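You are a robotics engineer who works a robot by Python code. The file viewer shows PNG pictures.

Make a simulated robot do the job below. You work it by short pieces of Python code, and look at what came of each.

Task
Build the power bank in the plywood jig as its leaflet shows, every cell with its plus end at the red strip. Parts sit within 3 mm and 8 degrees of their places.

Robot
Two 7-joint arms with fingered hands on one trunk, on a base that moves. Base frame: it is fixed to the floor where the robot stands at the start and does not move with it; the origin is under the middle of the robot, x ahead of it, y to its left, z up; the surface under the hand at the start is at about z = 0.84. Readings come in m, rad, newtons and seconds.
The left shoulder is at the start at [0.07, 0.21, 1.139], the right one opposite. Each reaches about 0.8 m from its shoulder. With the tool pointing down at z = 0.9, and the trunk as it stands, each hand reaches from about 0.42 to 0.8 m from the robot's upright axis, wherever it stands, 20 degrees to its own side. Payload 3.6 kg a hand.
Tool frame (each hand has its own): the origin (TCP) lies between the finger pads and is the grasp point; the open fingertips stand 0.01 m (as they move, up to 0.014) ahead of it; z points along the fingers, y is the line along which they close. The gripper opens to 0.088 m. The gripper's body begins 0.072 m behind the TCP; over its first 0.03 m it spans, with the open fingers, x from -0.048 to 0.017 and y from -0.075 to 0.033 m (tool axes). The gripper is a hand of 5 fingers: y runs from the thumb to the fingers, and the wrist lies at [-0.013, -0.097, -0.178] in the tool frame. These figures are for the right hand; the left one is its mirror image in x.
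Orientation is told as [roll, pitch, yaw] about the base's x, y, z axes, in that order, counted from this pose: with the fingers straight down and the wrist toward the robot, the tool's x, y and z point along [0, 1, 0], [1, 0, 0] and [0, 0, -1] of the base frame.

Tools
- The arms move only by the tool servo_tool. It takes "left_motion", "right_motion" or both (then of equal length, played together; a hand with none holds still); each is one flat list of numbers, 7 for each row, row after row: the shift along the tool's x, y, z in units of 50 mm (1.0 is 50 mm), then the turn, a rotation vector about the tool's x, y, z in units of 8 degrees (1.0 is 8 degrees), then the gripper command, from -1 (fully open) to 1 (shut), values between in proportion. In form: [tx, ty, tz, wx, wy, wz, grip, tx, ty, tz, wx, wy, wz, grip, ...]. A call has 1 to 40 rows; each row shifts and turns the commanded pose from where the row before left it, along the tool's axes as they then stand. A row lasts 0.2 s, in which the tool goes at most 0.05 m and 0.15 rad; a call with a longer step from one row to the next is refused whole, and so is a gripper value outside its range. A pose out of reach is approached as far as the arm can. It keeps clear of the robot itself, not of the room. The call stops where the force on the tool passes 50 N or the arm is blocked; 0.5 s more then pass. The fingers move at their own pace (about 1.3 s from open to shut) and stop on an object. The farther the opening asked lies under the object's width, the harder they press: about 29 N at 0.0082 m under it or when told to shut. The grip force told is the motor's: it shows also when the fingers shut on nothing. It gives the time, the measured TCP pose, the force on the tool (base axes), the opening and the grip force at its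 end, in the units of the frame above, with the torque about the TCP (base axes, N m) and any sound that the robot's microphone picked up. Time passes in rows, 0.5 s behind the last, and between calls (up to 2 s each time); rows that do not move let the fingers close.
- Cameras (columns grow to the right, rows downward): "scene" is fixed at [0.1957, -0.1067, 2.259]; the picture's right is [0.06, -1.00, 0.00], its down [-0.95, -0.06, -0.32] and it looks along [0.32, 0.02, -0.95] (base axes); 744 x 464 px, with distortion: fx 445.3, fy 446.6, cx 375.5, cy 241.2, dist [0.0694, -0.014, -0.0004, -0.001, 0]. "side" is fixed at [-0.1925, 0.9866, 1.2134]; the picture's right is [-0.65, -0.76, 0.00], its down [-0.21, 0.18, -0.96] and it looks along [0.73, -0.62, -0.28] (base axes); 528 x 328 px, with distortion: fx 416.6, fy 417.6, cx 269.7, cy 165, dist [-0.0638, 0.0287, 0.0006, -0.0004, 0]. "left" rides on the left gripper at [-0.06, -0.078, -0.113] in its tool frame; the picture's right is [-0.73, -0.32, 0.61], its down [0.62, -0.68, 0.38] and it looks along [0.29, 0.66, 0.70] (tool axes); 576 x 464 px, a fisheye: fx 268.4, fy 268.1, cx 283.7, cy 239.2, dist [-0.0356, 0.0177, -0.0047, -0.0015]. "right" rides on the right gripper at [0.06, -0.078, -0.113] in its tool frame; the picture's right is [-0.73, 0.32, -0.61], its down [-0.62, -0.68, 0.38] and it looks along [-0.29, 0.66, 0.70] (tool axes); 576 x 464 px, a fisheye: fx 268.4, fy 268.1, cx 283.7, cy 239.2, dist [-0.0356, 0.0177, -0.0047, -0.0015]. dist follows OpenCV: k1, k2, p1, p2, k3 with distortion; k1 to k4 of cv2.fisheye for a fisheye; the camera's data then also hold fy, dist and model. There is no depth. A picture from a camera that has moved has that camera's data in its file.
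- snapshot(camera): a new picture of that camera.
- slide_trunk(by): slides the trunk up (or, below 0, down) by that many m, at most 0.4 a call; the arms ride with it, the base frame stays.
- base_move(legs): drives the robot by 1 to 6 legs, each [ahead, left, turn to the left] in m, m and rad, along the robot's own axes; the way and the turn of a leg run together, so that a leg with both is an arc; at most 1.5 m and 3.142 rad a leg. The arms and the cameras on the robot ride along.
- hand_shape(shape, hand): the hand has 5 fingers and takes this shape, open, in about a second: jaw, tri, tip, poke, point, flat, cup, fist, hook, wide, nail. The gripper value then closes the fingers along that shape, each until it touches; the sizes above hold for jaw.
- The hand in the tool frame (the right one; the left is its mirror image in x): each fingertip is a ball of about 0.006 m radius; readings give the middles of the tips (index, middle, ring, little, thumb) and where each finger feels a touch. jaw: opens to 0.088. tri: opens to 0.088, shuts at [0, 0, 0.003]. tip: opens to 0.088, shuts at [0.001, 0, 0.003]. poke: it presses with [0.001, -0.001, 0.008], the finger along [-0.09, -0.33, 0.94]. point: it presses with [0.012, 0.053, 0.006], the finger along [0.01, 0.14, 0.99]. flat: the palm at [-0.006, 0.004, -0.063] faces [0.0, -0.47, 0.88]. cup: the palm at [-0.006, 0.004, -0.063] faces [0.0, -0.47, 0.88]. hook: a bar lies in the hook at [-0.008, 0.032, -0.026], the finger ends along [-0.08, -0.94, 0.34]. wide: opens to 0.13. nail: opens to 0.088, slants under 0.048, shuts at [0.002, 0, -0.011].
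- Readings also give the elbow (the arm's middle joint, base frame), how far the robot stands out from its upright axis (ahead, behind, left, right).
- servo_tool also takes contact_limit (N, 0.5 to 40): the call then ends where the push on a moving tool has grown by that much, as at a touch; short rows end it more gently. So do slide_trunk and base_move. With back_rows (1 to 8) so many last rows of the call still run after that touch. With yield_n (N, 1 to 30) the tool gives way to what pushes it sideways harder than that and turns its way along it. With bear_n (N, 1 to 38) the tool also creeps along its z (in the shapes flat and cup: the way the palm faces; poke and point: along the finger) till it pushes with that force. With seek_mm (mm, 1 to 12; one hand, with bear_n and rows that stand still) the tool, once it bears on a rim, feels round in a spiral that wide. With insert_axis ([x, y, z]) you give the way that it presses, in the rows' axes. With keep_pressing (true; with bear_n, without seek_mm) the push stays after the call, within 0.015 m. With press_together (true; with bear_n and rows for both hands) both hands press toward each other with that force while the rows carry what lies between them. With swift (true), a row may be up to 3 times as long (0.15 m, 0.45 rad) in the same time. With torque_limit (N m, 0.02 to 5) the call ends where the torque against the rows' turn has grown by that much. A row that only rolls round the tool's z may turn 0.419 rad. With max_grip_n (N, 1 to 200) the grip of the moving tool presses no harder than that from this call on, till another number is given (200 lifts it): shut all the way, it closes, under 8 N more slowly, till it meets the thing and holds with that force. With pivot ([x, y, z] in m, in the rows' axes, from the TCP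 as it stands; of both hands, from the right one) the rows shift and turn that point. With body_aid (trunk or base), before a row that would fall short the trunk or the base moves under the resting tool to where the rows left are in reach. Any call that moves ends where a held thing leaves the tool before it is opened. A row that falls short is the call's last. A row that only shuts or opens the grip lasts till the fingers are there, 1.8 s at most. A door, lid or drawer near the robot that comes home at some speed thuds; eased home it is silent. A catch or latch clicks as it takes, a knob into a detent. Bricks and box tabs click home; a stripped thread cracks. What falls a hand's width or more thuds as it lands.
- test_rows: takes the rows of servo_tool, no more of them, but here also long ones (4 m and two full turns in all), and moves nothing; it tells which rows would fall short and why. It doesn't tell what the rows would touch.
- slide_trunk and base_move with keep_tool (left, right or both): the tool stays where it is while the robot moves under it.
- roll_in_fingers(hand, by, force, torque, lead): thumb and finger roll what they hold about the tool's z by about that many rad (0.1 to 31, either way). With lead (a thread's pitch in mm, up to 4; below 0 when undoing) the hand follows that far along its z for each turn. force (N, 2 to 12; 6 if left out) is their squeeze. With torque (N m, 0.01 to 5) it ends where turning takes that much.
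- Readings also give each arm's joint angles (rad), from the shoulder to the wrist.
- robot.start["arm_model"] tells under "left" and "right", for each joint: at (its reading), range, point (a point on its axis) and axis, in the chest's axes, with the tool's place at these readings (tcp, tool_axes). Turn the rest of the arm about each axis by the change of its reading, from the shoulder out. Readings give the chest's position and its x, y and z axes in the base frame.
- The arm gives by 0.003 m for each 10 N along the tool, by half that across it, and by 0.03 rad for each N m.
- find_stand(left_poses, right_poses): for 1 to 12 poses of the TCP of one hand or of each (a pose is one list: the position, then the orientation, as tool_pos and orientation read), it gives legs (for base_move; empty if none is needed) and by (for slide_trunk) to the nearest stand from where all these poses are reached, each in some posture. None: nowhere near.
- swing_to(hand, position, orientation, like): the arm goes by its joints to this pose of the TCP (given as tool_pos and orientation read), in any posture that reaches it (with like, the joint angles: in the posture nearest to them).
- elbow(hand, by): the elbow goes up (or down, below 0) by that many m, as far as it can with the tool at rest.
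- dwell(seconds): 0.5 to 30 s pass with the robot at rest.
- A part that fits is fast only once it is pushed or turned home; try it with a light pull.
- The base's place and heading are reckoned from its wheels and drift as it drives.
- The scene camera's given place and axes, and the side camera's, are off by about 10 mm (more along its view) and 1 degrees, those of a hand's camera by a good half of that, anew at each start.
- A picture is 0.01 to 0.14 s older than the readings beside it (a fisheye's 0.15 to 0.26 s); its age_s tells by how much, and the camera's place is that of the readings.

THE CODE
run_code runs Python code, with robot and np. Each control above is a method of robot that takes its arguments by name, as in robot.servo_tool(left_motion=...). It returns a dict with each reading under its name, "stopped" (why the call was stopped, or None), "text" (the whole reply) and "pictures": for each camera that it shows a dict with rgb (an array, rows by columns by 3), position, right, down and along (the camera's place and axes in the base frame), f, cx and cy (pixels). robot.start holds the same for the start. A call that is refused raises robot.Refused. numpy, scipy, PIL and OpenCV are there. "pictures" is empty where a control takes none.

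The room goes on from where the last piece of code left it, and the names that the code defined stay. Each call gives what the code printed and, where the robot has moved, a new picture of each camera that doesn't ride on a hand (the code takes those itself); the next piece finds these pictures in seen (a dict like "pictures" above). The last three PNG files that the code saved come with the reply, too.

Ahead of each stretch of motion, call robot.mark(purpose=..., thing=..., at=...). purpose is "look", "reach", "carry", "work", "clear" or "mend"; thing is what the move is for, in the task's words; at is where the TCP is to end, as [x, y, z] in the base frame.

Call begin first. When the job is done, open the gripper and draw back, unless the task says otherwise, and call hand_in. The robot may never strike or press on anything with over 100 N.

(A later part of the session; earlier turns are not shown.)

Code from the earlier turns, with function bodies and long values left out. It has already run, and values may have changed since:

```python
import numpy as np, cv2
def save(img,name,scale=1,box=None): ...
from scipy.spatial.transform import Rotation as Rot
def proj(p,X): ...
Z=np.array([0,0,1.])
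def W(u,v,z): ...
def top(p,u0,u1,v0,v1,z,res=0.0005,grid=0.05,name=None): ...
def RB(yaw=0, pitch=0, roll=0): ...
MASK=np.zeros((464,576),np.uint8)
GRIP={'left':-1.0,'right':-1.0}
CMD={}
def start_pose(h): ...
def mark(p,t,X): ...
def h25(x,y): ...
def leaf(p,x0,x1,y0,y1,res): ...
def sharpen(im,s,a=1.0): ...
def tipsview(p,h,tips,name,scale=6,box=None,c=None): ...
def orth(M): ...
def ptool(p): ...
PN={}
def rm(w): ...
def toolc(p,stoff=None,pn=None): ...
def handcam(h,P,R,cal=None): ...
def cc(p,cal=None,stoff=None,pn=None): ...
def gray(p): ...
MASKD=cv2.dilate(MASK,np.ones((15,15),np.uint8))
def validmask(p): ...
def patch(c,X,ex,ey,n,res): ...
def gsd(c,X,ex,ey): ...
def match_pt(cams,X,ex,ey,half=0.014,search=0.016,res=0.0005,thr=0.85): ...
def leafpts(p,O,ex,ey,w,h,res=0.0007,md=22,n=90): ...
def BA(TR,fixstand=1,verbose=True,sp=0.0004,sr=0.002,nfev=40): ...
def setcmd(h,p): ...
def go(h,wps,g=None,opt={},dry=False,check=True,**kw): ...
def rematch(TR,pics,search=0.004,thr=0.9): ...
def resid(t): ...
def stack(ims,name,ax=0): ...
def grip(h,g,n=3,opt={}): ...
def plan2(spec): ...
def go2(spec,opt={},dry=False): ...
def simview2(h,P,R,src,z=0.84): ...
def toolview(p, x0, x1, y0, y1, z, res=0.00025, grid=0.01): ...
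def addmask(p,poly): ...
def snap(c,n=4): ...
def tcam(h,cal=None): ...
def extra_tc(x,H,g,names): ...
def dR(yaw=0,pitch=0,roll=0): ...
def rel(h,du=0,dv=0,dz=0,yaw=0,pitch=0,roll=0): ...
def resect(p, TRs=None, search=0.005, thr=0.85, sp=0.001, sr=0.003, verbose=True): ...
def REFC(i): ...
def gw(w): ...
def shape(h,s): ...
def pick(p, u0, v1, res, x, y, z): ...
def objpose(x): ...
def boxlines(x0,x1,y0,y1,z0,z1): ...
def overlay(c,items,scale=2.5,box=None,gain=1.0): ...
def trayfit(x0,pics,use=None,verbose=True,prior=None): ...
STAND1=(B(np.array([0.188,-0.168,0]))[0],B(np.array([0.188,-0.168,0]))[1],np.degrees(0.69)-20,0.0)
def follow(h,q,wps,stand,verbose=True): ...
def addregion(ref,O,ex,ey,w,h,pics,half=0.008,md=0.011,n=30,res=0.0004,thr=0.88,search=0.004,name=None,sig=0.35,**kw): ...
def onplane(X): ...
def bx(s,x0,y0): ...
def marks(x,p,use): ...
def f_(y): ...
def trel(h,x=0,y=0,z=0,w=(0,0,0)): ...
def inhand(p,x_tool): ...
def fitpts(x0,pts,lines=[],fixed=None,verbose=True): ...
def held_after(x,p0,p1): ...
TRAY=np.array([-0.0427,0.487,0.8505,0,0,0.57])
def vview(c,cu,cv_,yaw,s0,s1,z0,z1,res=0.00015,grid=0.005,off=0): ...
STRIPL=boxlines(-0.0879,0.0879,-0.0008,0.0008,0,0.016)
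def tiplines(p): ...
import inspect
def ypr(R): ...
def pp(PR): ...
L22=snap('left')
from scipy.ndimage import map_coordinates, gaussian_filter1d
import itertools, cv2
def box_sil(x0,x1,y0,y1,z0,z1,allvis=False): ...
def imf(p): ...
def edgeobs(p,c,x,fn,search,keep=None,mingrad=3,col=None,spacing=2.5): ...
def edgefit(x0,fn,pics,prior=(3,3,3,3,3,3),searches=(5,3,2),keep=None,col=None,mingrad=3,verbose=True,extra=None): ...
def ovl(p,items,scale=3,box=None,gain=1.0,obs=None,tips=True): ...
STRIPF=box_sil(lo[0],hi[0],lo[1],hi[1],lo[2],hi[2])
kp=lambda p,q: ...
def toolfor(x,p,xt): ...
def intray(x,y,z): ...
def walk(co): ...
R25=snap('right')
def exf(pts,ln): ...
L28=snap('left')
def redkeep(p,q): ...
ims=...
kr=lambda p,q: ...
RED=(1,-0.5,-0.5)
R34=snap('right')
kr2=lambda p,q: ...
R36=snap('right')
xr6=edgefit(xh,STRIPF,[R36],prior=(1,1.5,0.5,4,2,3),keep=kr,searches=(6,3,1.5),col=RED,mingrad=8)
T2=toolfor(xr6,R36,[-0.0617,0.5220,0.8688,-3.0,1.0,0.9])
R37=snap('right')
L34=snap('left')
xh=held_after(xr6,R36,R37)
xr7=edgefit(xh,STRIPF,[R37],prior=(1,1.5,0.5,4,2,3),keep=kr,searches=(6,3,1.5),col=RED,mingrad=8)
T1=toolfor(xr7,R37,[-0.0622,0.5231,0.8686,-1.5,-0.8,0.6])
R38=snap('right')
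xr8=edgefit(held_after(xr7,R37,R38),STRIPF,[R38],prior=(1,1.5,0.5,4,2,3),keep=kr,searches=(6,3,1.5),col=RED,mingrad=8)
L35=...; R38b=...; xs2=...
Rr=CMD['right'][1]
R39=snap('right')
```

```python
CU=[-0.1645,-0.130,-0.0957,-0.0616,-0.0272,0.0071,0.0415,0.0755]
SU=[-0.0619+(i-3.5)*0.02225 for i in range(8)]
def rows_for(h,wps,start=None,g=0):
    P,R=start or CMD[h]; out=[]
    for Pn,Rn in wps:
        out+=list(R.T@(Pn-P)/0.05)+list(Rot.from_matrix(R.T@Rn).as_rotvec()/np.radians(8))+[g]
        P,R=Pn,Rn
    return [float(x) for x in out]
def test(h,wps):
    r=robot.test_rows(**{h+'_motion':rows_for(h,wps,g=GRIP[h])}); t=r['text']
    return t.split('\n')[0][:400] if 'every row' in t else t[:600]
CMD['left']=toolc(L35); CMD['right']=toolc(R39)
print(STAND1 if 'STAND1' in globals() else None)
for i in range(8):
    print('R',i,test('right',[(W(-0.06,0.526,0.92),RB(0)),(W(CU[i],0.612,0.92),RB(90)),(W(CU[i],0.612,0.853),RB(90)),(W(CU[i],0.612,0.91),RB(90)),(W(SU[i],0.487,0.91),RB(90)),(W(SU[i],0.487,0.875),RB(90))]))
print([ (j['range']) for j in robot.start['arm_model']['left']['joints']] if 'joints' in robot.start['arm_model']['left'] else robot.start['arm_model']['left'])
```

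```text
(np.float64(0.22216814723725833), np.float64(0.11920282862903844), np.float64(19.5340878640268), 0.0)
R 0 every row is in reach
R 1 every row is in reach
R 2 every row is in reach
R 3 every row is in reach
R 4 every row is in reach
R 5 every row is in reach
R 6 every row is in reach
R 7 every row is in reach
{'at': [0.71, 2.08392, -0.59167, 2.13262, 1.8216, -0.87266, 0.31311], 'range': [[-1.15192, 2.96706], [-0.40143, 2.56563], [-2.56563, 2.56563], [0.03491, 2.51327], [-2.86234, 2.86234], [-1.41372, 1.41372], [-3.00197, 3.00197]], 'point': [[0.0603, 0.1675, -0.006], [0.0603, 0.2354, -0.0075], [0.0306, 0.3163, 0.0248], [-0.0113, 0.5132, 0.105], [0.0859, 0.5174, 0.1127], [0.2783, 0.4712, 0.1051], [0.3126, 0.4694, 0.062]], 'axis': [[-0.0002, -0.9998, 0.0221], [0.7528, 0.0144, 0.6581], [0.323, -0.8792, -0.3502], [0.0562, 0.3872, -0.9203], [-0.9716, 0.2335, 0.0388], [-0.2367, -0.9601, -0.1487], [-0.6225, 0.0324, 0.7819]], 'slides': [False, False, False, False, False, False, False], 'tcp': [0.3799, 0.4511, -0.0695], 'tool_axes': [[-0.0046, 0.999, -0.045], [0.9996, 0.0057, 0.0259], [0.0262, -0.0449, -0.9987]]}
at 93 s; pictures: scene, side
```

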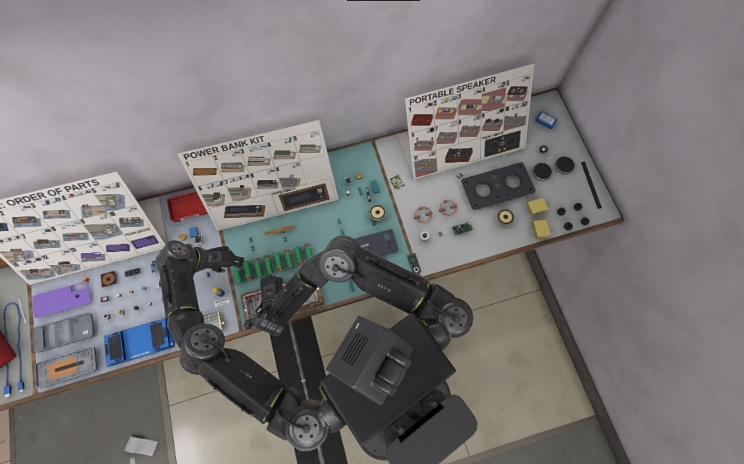

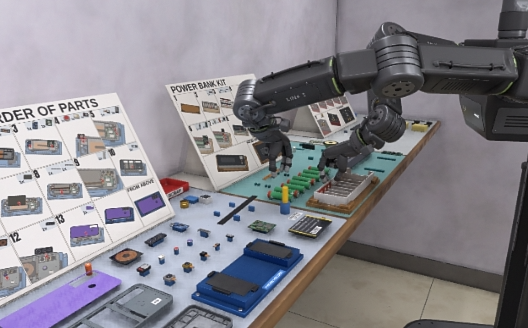

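```python
def pk(i,yaw,pitch=0,z=0.853): return (W(CU[i],0.612,z),RBt(yaw,pitch))
def RBt(yaw,t=0):
    # tilt t about the tool's own x (the cell axis); negative = fingers forward
    return dR(yaw,0,0)@RB(0,t,0)
def pl(i,yaw,pitch=0,z=0.877): return (W(SU[i],0.487,z),RBt(yaw,pitch))
print(ypr(RBt(90,-10)),ypr(RB(90,-10)))
for i in range(8):
    print('L-90',i,test('left',[pk(i,-90,z=0.91),pk(i,-90),pk(i,-90,z=0.91),pl(i,-90,z=0.91),pl(i,-90)]))
for i in (1,4,6):
  for t in (0,-15,15):
    print('L flip',i,t,test('left',[pk(0,-90,z=0.91),pl(0,-90,z=0.91),(W(-0.08,0.58,0.92),RB(0)),pk(i,90,t,z=0.91),pk(i,90,t),pk(i,90,t,z=0.91),(W(-0.08,0.56,0.92),RB(0)),pl(i,-90,z=0.91),pl(i,-90)]))
```

```text
[ 90. -10.   0.] [ 90. -10.   0.]
L-90 0 every row is in reach
L-90 1 every row is in reach
L-90 2 every row is in reach
L-90 3 every row is in reach
L-90 4 every row is in reach
L-90 5 every row is in reach
L-90 6 left hand would fall short: row 4, 5 (row 4: the arm would meet the other arm; short by 0.033 m and 0.0 rad; the last pose is in reach with the trunk moved by -0.05 m; with body_aid the robot looks for a place from which the rows are in reach)
left fingertips at the last pose, as now bent (base frame): [[0.457, 0.146, 0.873], [0.47, 0.151, 0.873], [0.473, 0.184, 0.923], [0.481, 0.188, 0.928], [0.447, 0.194, 0.874]]
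L-90 7 left hand would fall short: row 4, 5 (row 4: the arm would meet the other arm; short by 0.043 m and 0.0 rad; the last pose is in reach with the trunk moved by -0.1 m; with body_aid the robot looks for a place from which the rows are in reach)
left fingertips at the last pose, as now bent (base frame): [[0.465, 0.125, 0.873], [0.478, 0.13, 0.873], [0.481, 0.163, 0.923], [0.489, 0.167, 0.928], [0.455, 0.173, 0.874]]
L flip 1 0 left hand would fall short: row 8, 9 (row 8: the arm would meet the other arm; short by 0.082 m and 1.553 rad; another posture of the arm reaches the last pose; with body_aid the robot looks for a place from which the rows are in reach)
left fingertips at the last pose, as now bent (base frame): [[0.419, 0.25, 0.873], [0.432, 0.255, 0.873], [0.435, 0.288, 0.923], [0.443, 0.292, 0.928], [0.409, 0.298, 0.874]]
L flip 1 -15 left hand would fall short: row 7, 8, 9 (row 7: the arm would meet the other arm; short by 0.034 m and 0.733 rad; another posture of the arm reaches the last pose; with body_aid the robot looks for a place from which the rows are in reach)
left fingertips at the last pose, as now bent (base frame): [[0.419, 0.25, 0.873], [0.432, 0.255, 0.873], [0.435, 0.288, 0.923], [0.443, 0.292, 0.928], [0.409, 0.298, 0.874]]
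L flip 1 15 left hand would fall short: row 8, 9 (row 8: the arm would meet the other arm; short by 0.082 m and 1.553 rad; another posture of the arm reaches the last pose; with body_aid the robot looks for a place from which the rows are in reach)
left fingertips at the last pose, as now bent (base frame): [[0.419, 0.25, 0.873], [0.432, 0.255, 0.873], [0.435, 0.288, 0.923], [0.443, 0.292, 0.928], [0.409, 0.298, 0.874]]
L flip 4 0 left hand would fall short: row 7, 8, 9 (row 7: the arm would meet the other arm; short by 0.04 m and 0.838 rad; another posture of the arm reaches the last pose; with body_aid the robot looks for a place from which the rows are in reach)
left fingertips at the last pose, as now bent (base frame): [[0.442, 0.188, 0.873], [0.455, 0.193, 0.873], [0.458, 0.225, 0.923], [0.466, 0.23, 0.928], [0.432, 0.235, 0.874]]
L flip 4 -15 left hand would fall short: row 4, 5, 6, 7, 8, 9 (row 4: the arm would meet the other arm; short by 0.049 m and 1.239 rad; another posture of the arm reaches the last pose; with body_aid the robot looks for a place from which the rows are in reach)
left fingertips at the last pose, as now bent (base frame): [[0.442, 0.188, 0.873], [0.455, 0.193, 0.873], [0.458, 0.225, 0.923], [0.466, 0.23, 0.928], [0.432, 0.235, 0.874]]
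L flip 4 15 left hand would fall short: row 8, 9 (row 8: the arm would meet the other arm; short by 0.079 m and 1.553 rad; another posture of the arm reaches the last pose; with body_aid the robot looks for a place from which the rows are in reach)
left fingertips at the last pose, as now bent (base frame): [[0.442, 0.188, 0.873], [0.455, 0.193, 0.873], [0.458, 0.225, 0.923], [0.466, 0.229, 0.928], [0.432, 0.235, 0.874]]
L flip 6 0 left hand would fall short: row 4, 5, 6, 7, 8, 9 (row 4: the arm would meet the other arm; short by 0.093 m and 1.152 rad; the last pose is in reach with the trunk moved by -0.05 m; with body_aid the robot looks for a place from which the rows are in reach)
left fingertips at the last pose, as now bent (base frame): [[0.457, 0.146, 0.873], [0.47, 0.151, 0.873], [0.473, 0.184, 0.923], [0.481, 0.188, 0.928], [0.447, 0.194, 0.874]]
L flip 6 -15 left hand would fall short: row 4, 5, 6, 7, 8, 9 (row 4: the arm would meet the other arm; short by 0.105 m and 1.326 rad; the last pose is in reach with the trunk moved by -0.05 m; with body_aid the robot looks for a place from which the rows are in reach)
left fingertips at the last pose, as now bent (base frame): [[0.457, 0.146, 0.873], [0.47, 0.151, 0.873], [0.473, 0.184, 0.923], [0.481, 0.188, 0.928], [0.447, 0.194, 0.874]]
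L flip 6 15 left hand would fall short: row 7, 8, 9 (row 7: the arm would meet the other arm; short by 0.053 m and 0.628 rad; the last pose is in reach with the trunk moved by -0.05 m; with body_aid the robot looks for a place from which the rows are in reach)
left fingertips at the last pose, as now bent (base frame): [[0.457, 0.146, 0.873], [0.47, 0.151, 0.873], [0.473, 0.184, 0.923], [0.481, 0.188, 0.928], [0.447, 0.194, 0.874]]
at 93 s; pictures: scene, side
```

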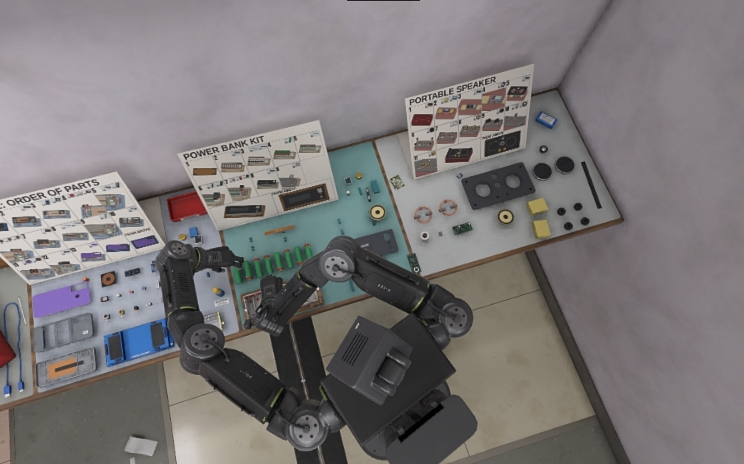

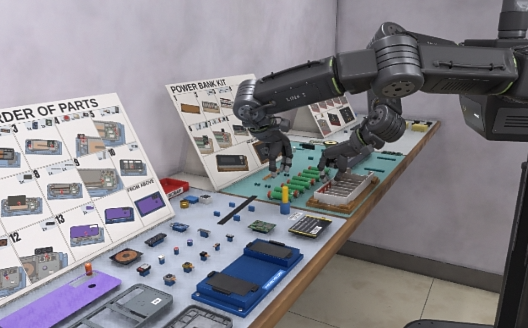

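```python
CR=0.0092; CLH=0.0325
def cyl_sil(r=CR,h=CLH):
    def fn(c):
        d=np.hypot(c[0],c[2]); a0=np.arctan2(c[2],c[0]); da=np.arccos(r/d); E=[]
        pt=lambda a,y: np.array([r*np.cos(a),y,r*np.sin(a)])
        for s in (-1,1): E.append((pt(a0+s*da,-h),pt(a0+s*da,h)))
        for y in (-h,h):
            vis=(c[1]-y)*np.sign(y)>0
            A=np.linspace(a0+da,a0+2*np.pi-da,6) if vis else np.linspace(a0-da,a0+da,6)
            for k in range(5):
                m=(A[k]+A[k+1])/2; hs=(A[k+1]-A[k])/2; f=1/np.cos(hs)**0.6
                a_,b_=pt(A[k],y),pt(A[k+1],y); a_[[0,2]]*=f; b_[[0,2]]*=f
                E.append((a_,b_))
        return E
    return fn
CELLF=cyl_sil()
def cell_lines(p,x):
    O,R=objpose(x); return CELLF(R.T@(np.array(cc(p)['position'])-O))
top(cc(L22),-0.19,0.10,0.565,0.66,0.8505,0.0002,0.01,'a.png')
top(cc(R34),-0.19,0.10,0.565,0.66,0.8505,0.0002,0.01,'b.png')
top(cc(L35),-0.19,0.10,0.565,0.66,0.8505,0.0002,0.01,'c.png')
XC=[]
for i in range(8):
    pics=[L23,L28,L22]+([R34] if i<4 else [])+([L35] if i<2 or i==7 else [])+([R25] if i<5 else [])
    if i<2: pics=[R34,L35,L22,R25,R39]
    x=edgefit([CU[i],0.612,0.8505,0,0,0],CELLF,pics,prior=(1,1.5,0.7,0.01,0.01,1),searches=(3,2,1.5),mingrad=5); XC.append(x)
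```

```text
fit [-162.64  610.63  849.8    -0.      0.      0.41] sd [0.08 0.23 0.13 0.01 0.01 0.22] n [50, 59, 48, 20, 48] med 0.35
fit [-128.92  610.51  850.29   -0.     -0.      0.7 ] sd [0.07 0.23 0.1  0.01 0.01 0.21] n [51, 57, 56, 34, 48] med 0.38
fit [-94.86 610.92 850.54  -0.     0.     0.51] sd [0.12 0.23 0.14 0.01 0.01 0.26] n [28, 25, 53, 47, 34] med 0.36
fit [-61.13 611.11 850.25  -0.    -0.     0.75] sd [0.1  0.21 0.14 0.01 0.01 0.21] n [31, 27, 85, 48, 37] med 0.47
fit [-27.24 610.92 850.19  -0.    -0.     0.61] sd [0.12 0.16 0.24 0.01 0.01 0.17] n [30, 27, 99, 29] med 0.3
fit [  6.83 612.44 849.72   0.    -0.     0.59] sd [0.07 0.19 0.3  0.01 0.01 0.15] n [33, 31, 106] med 0.31
fit [ 41.09 612.3  849.28   0.    -0.     0.65] sd [0.06 0.18 0.29 0.01 0.01 0.15] n [31, 29, 115] med 0.32
fit [ 75.08 611.13 849.77   0.     0.     0.5 ] sd [0.11 0.13 0.25 0.01 0.01 0.16] n [35, 33, 111, 35] med 0.37
at 93 s; pictures: a.png, b.png, c.png
```

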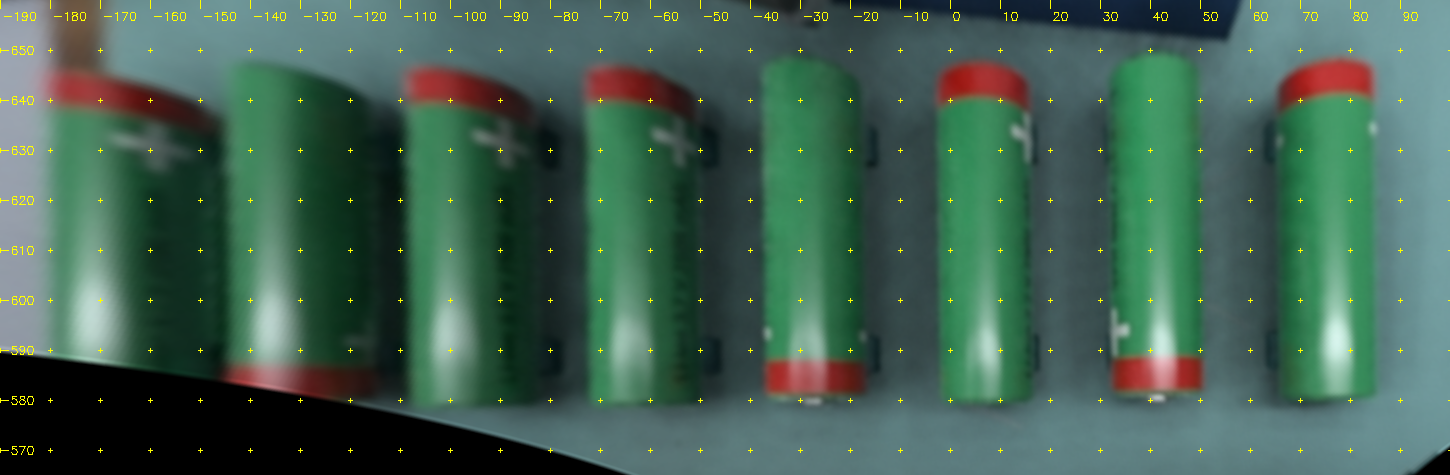

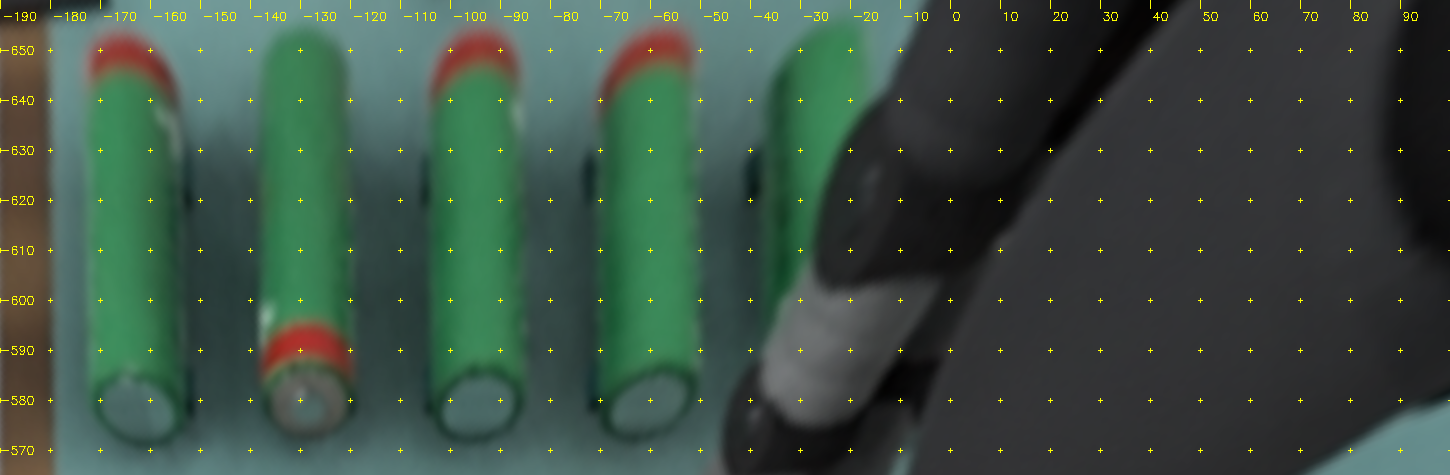

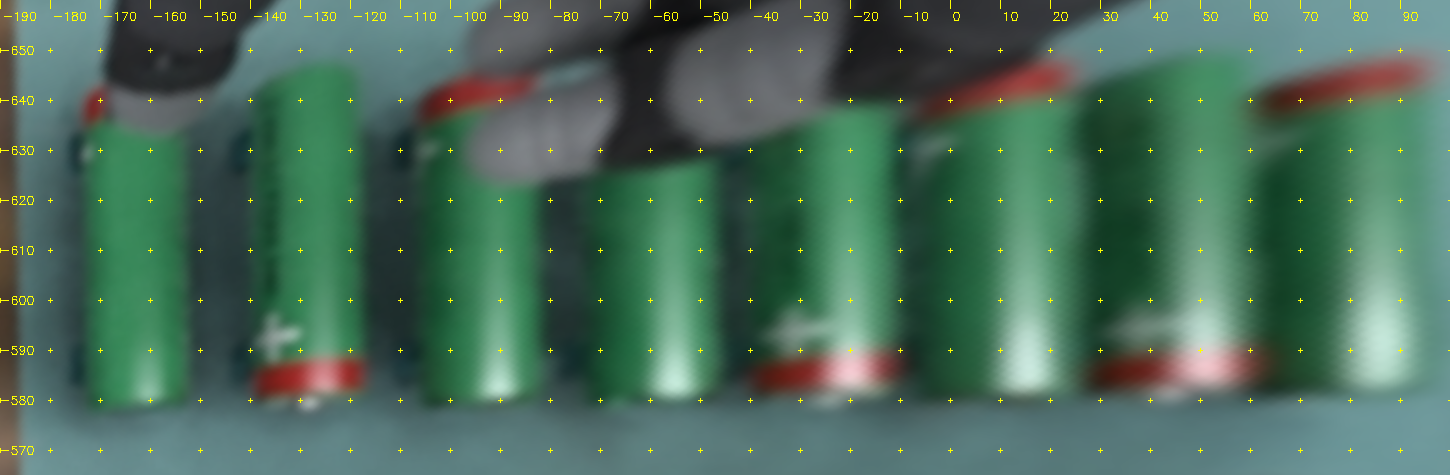

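```python
XC=[np.array([-0.1629+0.034*i,0.6106+0.00012*i,0.850,0,0,0.55]) for i in range(8)]
def cellpose(i,yaw,dz=0.0,t=-6,dy=0.0):
    R=RB(yaw+0.55,t); O=W(*XC[i][:3])
    return (O+Z*dz-R@np.array([0,dy,0.0045]),R)
CMD['left']=toolc(L35); CMD['right']=toolc(R39)
spec={'right':dict(wps=[(W(-0.0622,0.525,0.905),RB(0,-10,-2)),(W(0.03,0.57,0.925),RB(55,-6)),cellpose(7,90,0.06)],g=gw(0.021),gspan=(0.3,0.9),blend=0.012),
      'left':dict(wps=[cellpose(0,-90,0.035),cellpose(0,-90,0.012)],g=gw(0.021),gspan=(0,0.5))}
mark('reach','cell',cellpose(0,-90)[0])
r=go2(spec)
print(r['left_fingertips'],r['right_fingertips'])
Lp=snap('left'); resect(Lp); Rp=snap('right'); resect(Rp)
print(pp(cellpose(0,-90,0.012)))
save(ovl(Lp,[(objpose(XC[i]),cell_lines(Lp,XC[i]),(0,255,0)) for i in (0,1)],2.5),'a.png')
save(ovl(Rp,[(objpose(XC[i]),cell_lines(Rp,XC[i]),(0,255,0)) for i in (0,7)],2.5),'b.png')
```

```text
right uvz [ 78.5 612.3 909.3] rpy [-0.2 -6.1 90.8] F [ 0.5  0.7 -0.1] w 0.0201 gf 0.0 q [1.602, 0.674, -1.812, 1.768, 1.723, -0.607, -0.255]
left uvz [-161.5  609.1  866.4] rpy [  0.4  -5.6 -89. ] F [ 0.5 -0.2  0.7] w 0.0199 gf 0.2 q [1.585, 0.442, -2.203, 0.703, 2.827, -1.396, -1.957]
{'time_s': 98.0, "left joints allow a turn about the tool's z of": [0.0, -1.222], "right joints allow a turn about the tool's z of": [0.0, -1.396], 'stops so far': '1, the hardest at 60 N'} {}
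   right err mm [ 3.   0.8 -5.2] deg [0.17 0.13 0.18]
   left err mm [ 1.8 -1.5 -0.1] deg [0.39 0.45 0.45]
[[-0.0071, 0.0159, 0.0029], [0.0073, 0.0164, 0.0044], [0.0204, -0.0062, -0.0466], [0.0315, -0.0071, -0.0527], [-0.0001, -0.0165, 0.0025]] [[0.0067, 0.0161, 0.0039], [-0.0073, 0.016, 0.0027], [-0.021, -0.0064, -0.0469], [-0.0312, -0.0065, -0.0517], [-0.0003, -0.0169, 0.0027]]
left 93 n 17 med 0.26 corr [-0.5  0.6 -0.4] [ 0.1  -0.08  0.21] sd [0.1 0.2 0.7] tool [-161.4  609.5  865.5] [  0.39  -5.54 -89.16]
right 94 n 2 med 0.02 corr [-0.1  0.5 -0.2] [ 0.03 -0.01 -0.02] sd [0.5 0.3 0.8] tool [ 75.6 609.8 911.1] [-0.16 -6.04 90.54]
(array([-163.4,  610.6,  866.5]), array([-89.45,  -6.  ,   0.  ]))
at 98 s; pictures: scene, side, a.png, b.png
```

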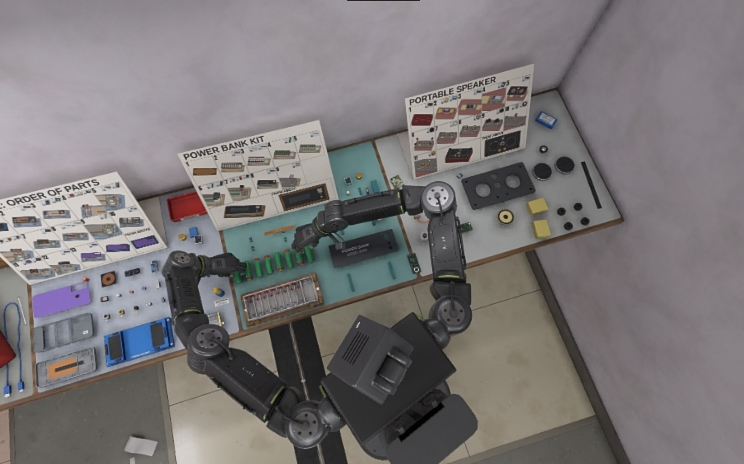

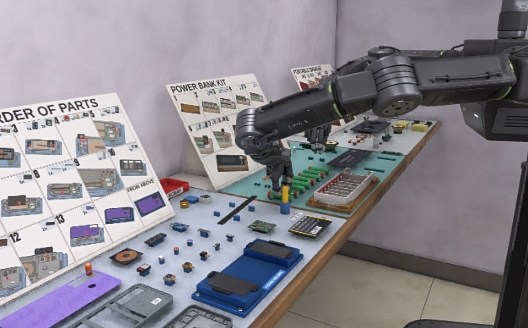

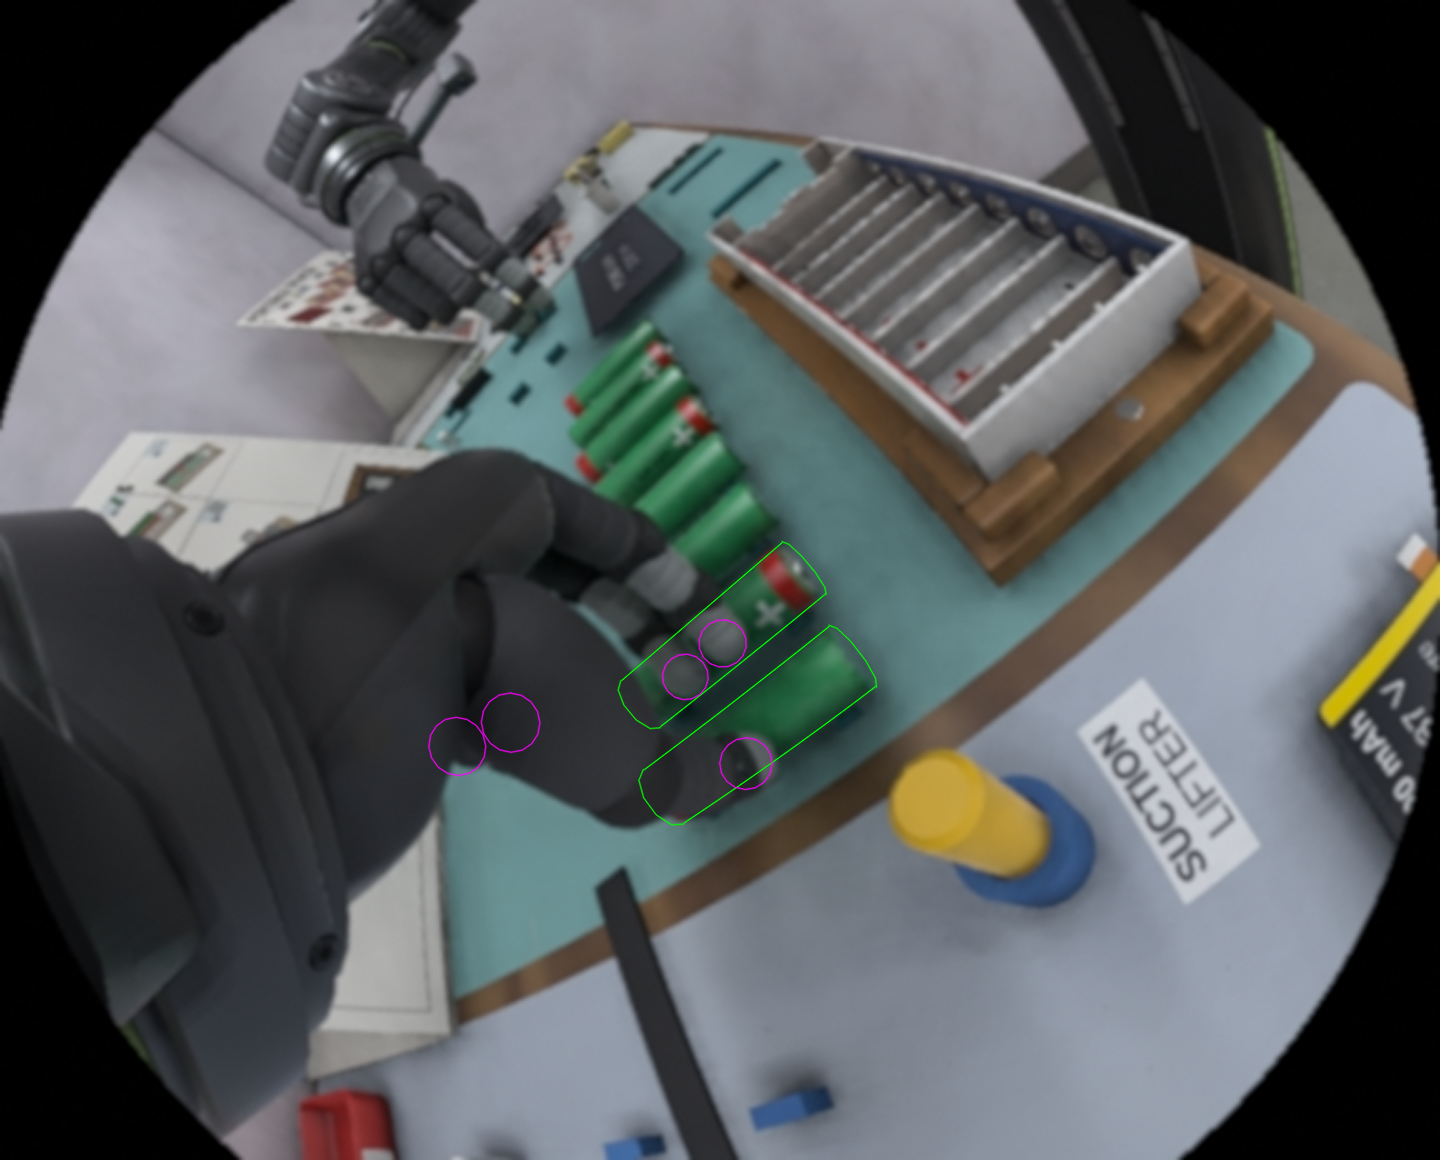

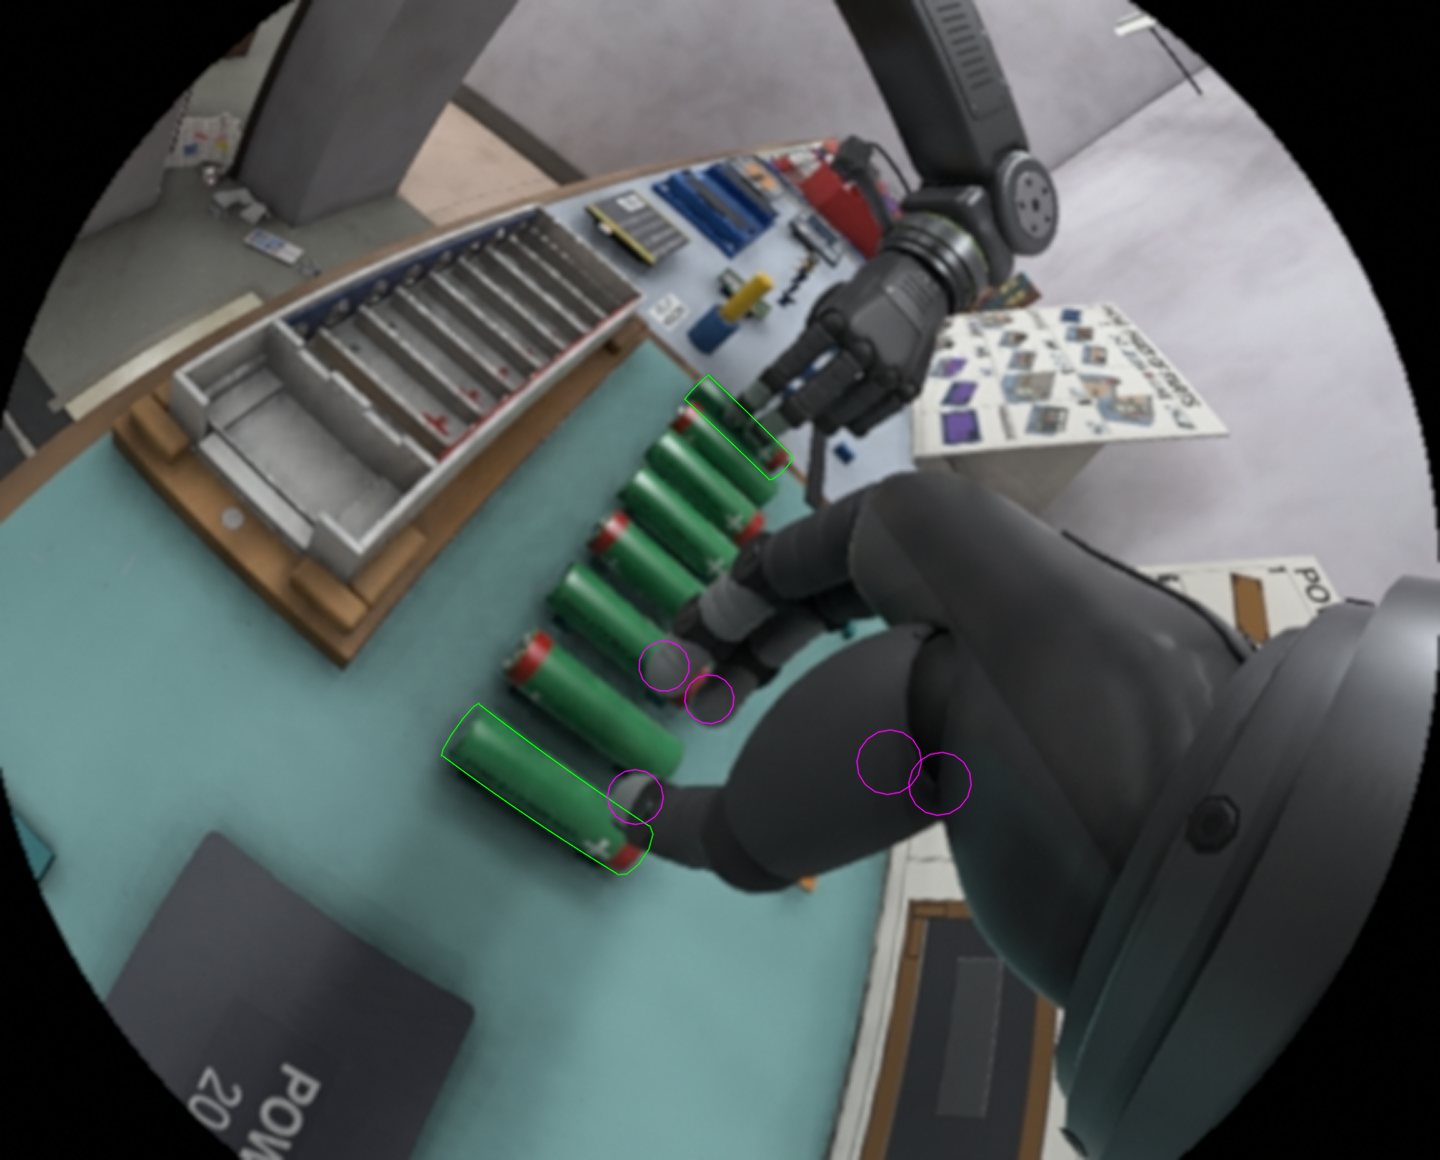

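```python
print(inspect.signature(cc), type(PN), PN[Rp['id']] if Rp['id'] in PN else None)
print([k for k in ('MASK','MASKD') ], type(MASK), {k:(type(v),getattr(v,'shape',None)) for k,v in list(MASK.items())[:3]}, list(MASKD.keys())[:5] if isinstance(MASKD,dict) else type(MASKD))
def handmask(p):
    # rough mask of the own hand: dark, low saturation blob joined to the picture's edge
    im=imf(p); m=np.zeros(im.shape[:2],np.uint8)
    poly=np.array([(0,505),(100,505),(215,570),(450,440),(560,455),(680,540),(775,600),(790,700),(800,800),(720,860),(600,850),(470,790),(360,905),(350,1040),(230,1160),(0,1160)],float)/2.5
    if p['cam']=='right': poly=np.c_[567.4-poly[:,0]-10,poly[:,1]+12]; poly[0,0]=poly[-1,0]=576
    cv2.fillPoly(m,[poly.astype(np.int32)],1); return cv2.dilate(m,np.ones((7,7),np.uint8))
def ridgeobs(p,c,lines,search,minr=2.0,spacing=4,mask=None):
    im=imf(p).mean(2); H,Wd=im.shape; out=[]
    for a,b,wd in lines:
        Q=proj(c,np.linspace(a,b,10)); L=np.sum(np.linalg.norm(np.diff(Q,axis=0),axis=1))
        if not np.isfinite(L) or L<6: continue
        n=max(2,int(L/spacing))
        X=a+(b-a)*np.linspace(0.04,0.96,n)[:,None]; u0=proj(c,X); u1=proj(c,X+(b-a)*1e-3)
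        side=np.cross((b-a)/np.linalg.norm(b-a),Z); u2=proj(c,X+side*wd)
        for k in range(n):
            u=u0[k]
            if not(6<u[0]<Wd-7 and 6<u[1]<H-7) or np.hypot(u[0]-283.7,u[1]-239.2)>275: continue
            if mask is not None and mask[int(u[1]),int(u[0])]: continue
            d=u1[k]-u; d/=np.linalg.norm(d); nn=np.array([-d[1],d[0]]); wp=abs((u2[k]-u)@nn)
            s=np.arange(-search-4,search+4.01,0.25)
            pts=u[None,None]+s[:,None,None]*nn+np.array([-1.5,0,1.5])[None,:,None]*d
            pr=map_coordinates(im,[pts[...,1],pts[...,0]],order=1,mode='nearest').mean(1)
            sg=max(0.8,wp*0.42)*4
            G=-gaussian_filter1d(pr,sg,order=2,mode='nearest')*sg*sg
            pk_=[i for i in range(16,len(s)-16) if G[i]>=G[i-1] and G[i]>G[i+1] and G[i]>minr and pr[i]>90]
            if not pk_: continue
            i=max(pk_,key=lambda i:G[i]*np.exp(-0.5*(s[i]/search)**2))
            ds=0.25*0.5*(G[i-1]-G[i+1])/(G[i-1]-2*G[i]+G[i+1])
            out.append((X[k],u+(s[i]+ds)*nn,nn,G[i]))
    return out
TP=dict(hw=0.03875,xl=-0.10955,xr=0.10955,xd=0.0702,z=0.0238,zr=0.0115,x0=-0.0192,px=0.02225)
FILLED=set()
def traylines(tp=None,ribs=True):
    t=tp or TP; O,R=objpose(TRAY); f=lambda *q: O+R@np.array(q); z=t['z']; hw=t['hw']
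    Ls=[(f(t['xl'],-hw,z),f(t['xr'],-hw,z),0.0025),(f(t['xl'],hw,z),f(t['xr'],hw,z),0.0025),(f(t['xl'],-hw,z),f(t['xl'],hw,z),0.0025),
        (f(t['xr'],-hw,z),f(t['xr'],-0.025,z),0.0025),(f(t['xr'],0.025,z),f(t['xr'],hw,z),0.0025),
        (f(t['xd'],-0.036,z),f(t['xd'],-0.025,z),0.003),(f(t['xd'],-0.007,z),f(t['xd'],0.007,z),0.003),(f(t['xd'],0.025,z),f(t['xd'],0.036,z),0.003)]
    if ribs:
        for k in range(7):
            if k in FILLED or k+1 in FILLED: continue
            x=t['x0']+(k-3)*t['px']; Ls.append((f(x,-0.022,t['zr']),f(x,0.022,t['zr']),0.003))
    return Ls
def robust(r): return np.sign(r)*np.sqrt(2*np.log1p(r*r/2))
def resid(c,ob):
    if not ob: return np.zeros(0)
    X=np.array([o[0] for o in ob]);uv=np.array([o[1] for o in ob]);nn=np.array([o[2] for o in ob])
    return np.sum((proj(c,X)-uv)*nn,1)
ims=[]
for p in (L35,R39,L28,R25,Rp,Lp):
    c=cc(p); ob=ridgeobs(p,c,traylines(),2.5,mask=handmask(p)); e=resid(c,ob); print(p['id'],len(ob),np.median(np.abs(e)).round(2))
    im=ovl(p,[((np.zeros(3),np.eye(3)),[(a,b) for a,b,w in traylines()],(0,255,0))],2.5,obs=ob,tips=False)
    m=cv2.resize(handmask(p),None,fx=2.5,fy=2.5)>0; im[m]=im[m]*0.7+np.array([60,0,0]); ims.append(im)
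save(ims[4],'a.png'); save(ims[0],'b.png')
```

```text
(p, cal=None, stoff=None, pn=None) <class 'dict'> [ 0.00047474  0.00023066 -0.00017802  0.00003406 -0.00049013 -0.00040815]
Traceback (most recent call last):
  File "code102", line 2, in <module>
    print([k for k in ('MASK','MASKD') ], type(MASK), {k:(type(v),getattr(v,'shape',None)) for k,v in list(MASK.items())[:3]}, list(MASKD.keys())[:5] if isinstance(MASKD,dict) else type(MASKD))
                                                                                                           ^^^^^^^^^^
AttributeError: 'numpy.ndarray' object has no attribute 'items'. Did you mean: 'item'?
at 98 s; pictures: none, as the robot has not moved
```

```python
def handmask(p):
    im=imf(p); m=np.zeros(im.shape[:2],np.uint8)
    if p['cam']=='left':
        poly=np.array([(0,505),(100,505),(215,570),(450,440),(560,455),(680,540),(775,600),(790,700),(800,800),(720,860),(600,850),(470,790),(360,905),(350,1040),(230,1160),(0,1160)],float)/2.5
    else:
        poly=np.array([(1440,570),(1280,630),(1060,520),(930,460),(850,480),(730,540),(620,640),(590,740),(590,850),(720,900),(830,890),(950,840),(1040,1000),(1050,1160),(1440,1160)],float)/2.5
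    cv2.fillPoly(m,[poly.astype(np.int32)],1); return cv2.dilate(m,np.ones((7,7),np.uint8))
def ridgeobs(p,c,lines,search,minr=2.0,spacing=4,mask=None):
    im=imf(p).mean(2); H,Wd=im.shape; out=[]
    for a,b,wd in lines:
        Q=proj(c,np.linspace(a,b,10)); L=np.sum(np.linalg.norm(np.diff(Q,axis=0),axis=1))
        if not np.isfinite(L) or L<6: continue
        n=max(2,int(L/spacing))
        X=a+(b-a)*np.linspace(0.04,0.96,n)[:,None]; u0=proj(c,X); u1=proj(c,X+(b-a)*1e-3)
        side=np.cross((b-a)/np.linalg.norm(b-a),Z); u2=proj(c,X+side*wd)
        for k in range(n):
            u=u0[k]
            if not(6<u[0]<Wd-7 and 6<u[1]<H-7) or np.hypot(u[0]-283.7,u[1]-239.2)>275: continue
            if mask is not None and mask[int(u[1]),int(u[0])]: continue
            d=u1[k]-u; d/=np.linalg.norm(d); nn=np.array([-d[1],d[0]]); wp=abs((u2[k]-u)@nn)
            s=np.arange(-search-4,search+4.01,0.25)
            pts=u[None,None]+s[:,None,None]*nn+np.array([-1.5,0,1.5])[None,:,None]*d
            pr=map_coordinates(im,[pts[...,1],pts[...,0]],order=1,mode='nearest').mean(1)
            sg=max(0.8,wp*0.42)*4
            G=-gaussian_filter1d(pr,sg,order=2,mode='nearest')*sg*sg
            pk_=[i for i in range(16,len(s)-16) if G[i]>=G[i-1] and G[i]>G[i+1] and G[i]>minr and pr[i]>90]
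            if not pk_: continue
            i=max(pk_,key=lambda i:G[i]*np.exp(-0.5*(s[i]/search)**2))
            ds=0.25*0.5*(G[i-1]-G[i+1])/(G[i-1]-2*G[i]+G[i+1])
            out.append((X[k],u+(s[i]+ds)*nn,nn,G[i]))
    return out
TP=dict(hw=0.03875,xl=-0.10955,xr=0.10955,xd=0.0702,z=0.0238,zr=0.0115,x0=-0.0192,px=0.02225)
FILLED=set()
def traylines(tp=None,ribs=True):
    t=tp or TP; O,R=objpose(TRAY); f=lambda *q: O+R@np.array(q); z=t['z']; hw=t['hw']
    Ls=[(f(t['xl'],-hw,z),f(t['xr'],-hw,z),0.0025),(f(t['xl'],hw,z),f(t['xr'],hw,z),0.0025),(f(t['xl'],-hw,z),f(t['xl'],hw,z),0.0025),
        (f(t['xr'],-hw,z),f(t['xr'],-0.025,z),0.0025),(f(t['xr'],0.025,z),f(t['xr'],hw,z),0.0025),
        (f(t['xd'],-0.036,z),f(t['xd'],-0.025,z),0.003),(f(t['xd'],-0.007,z),f(t['xd'],0.007,z),0.003),(f(t['xd'],0.025,z),f(t['xd'],0.036,z),0.003)]
    if ribs:
        for k in range(7):
            if k in FILLED or k+1 in FILLED: continue
            x=t['x0']+(k-3)*t['px']; Ls.append((f(x,-0.022,t['zr']),f(x,0.022,t['zr']),0.003))
    return Ls
def robust(r): return np.sign(r)*np.sqrt(2*np.log1p(r*r/2))
def resid(c,ob):
    if not ob: return np.zeros(0)
    X=np.array([o[0] for o in ob]);uv=np.array([o[1] for o in ob]);nn=np.array([o[2] for o in ob])
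    return np.sum((proj(c,X)-uv)*nn,1)
ims=[]
for p in (L35,R39,L28,R25,Rp,Lp):
    c=cc(p); ob=ridgeobs(p,c,traylines(),2.5,mask=handmask(p)); e=resid(c,ob); print(p['id'],len(ob),np.median(np.abs(e)).round(2))
    im=ovl(p,[((np.zeros(3),np.eye(3)),[(a,b) for a,b,w in traylines()],(0,255,0))],2.5,obs=ob,tips=False)
    m=cv2.resize(handmask(p),None,fx=2.5,fy=2.5)>0; im[m]=im[m]*0.7+np.array([60,0,0]); ims.append(im)
save(ims[4],'a.png'); save(ims[0],'b.png')
```

```text
91 138 0.67
92 279 0.57
74 131 0.4
65 134 0.14
94 175 0.2
93 186 0.9
at 98 s; pictures: a.png, b.png
```

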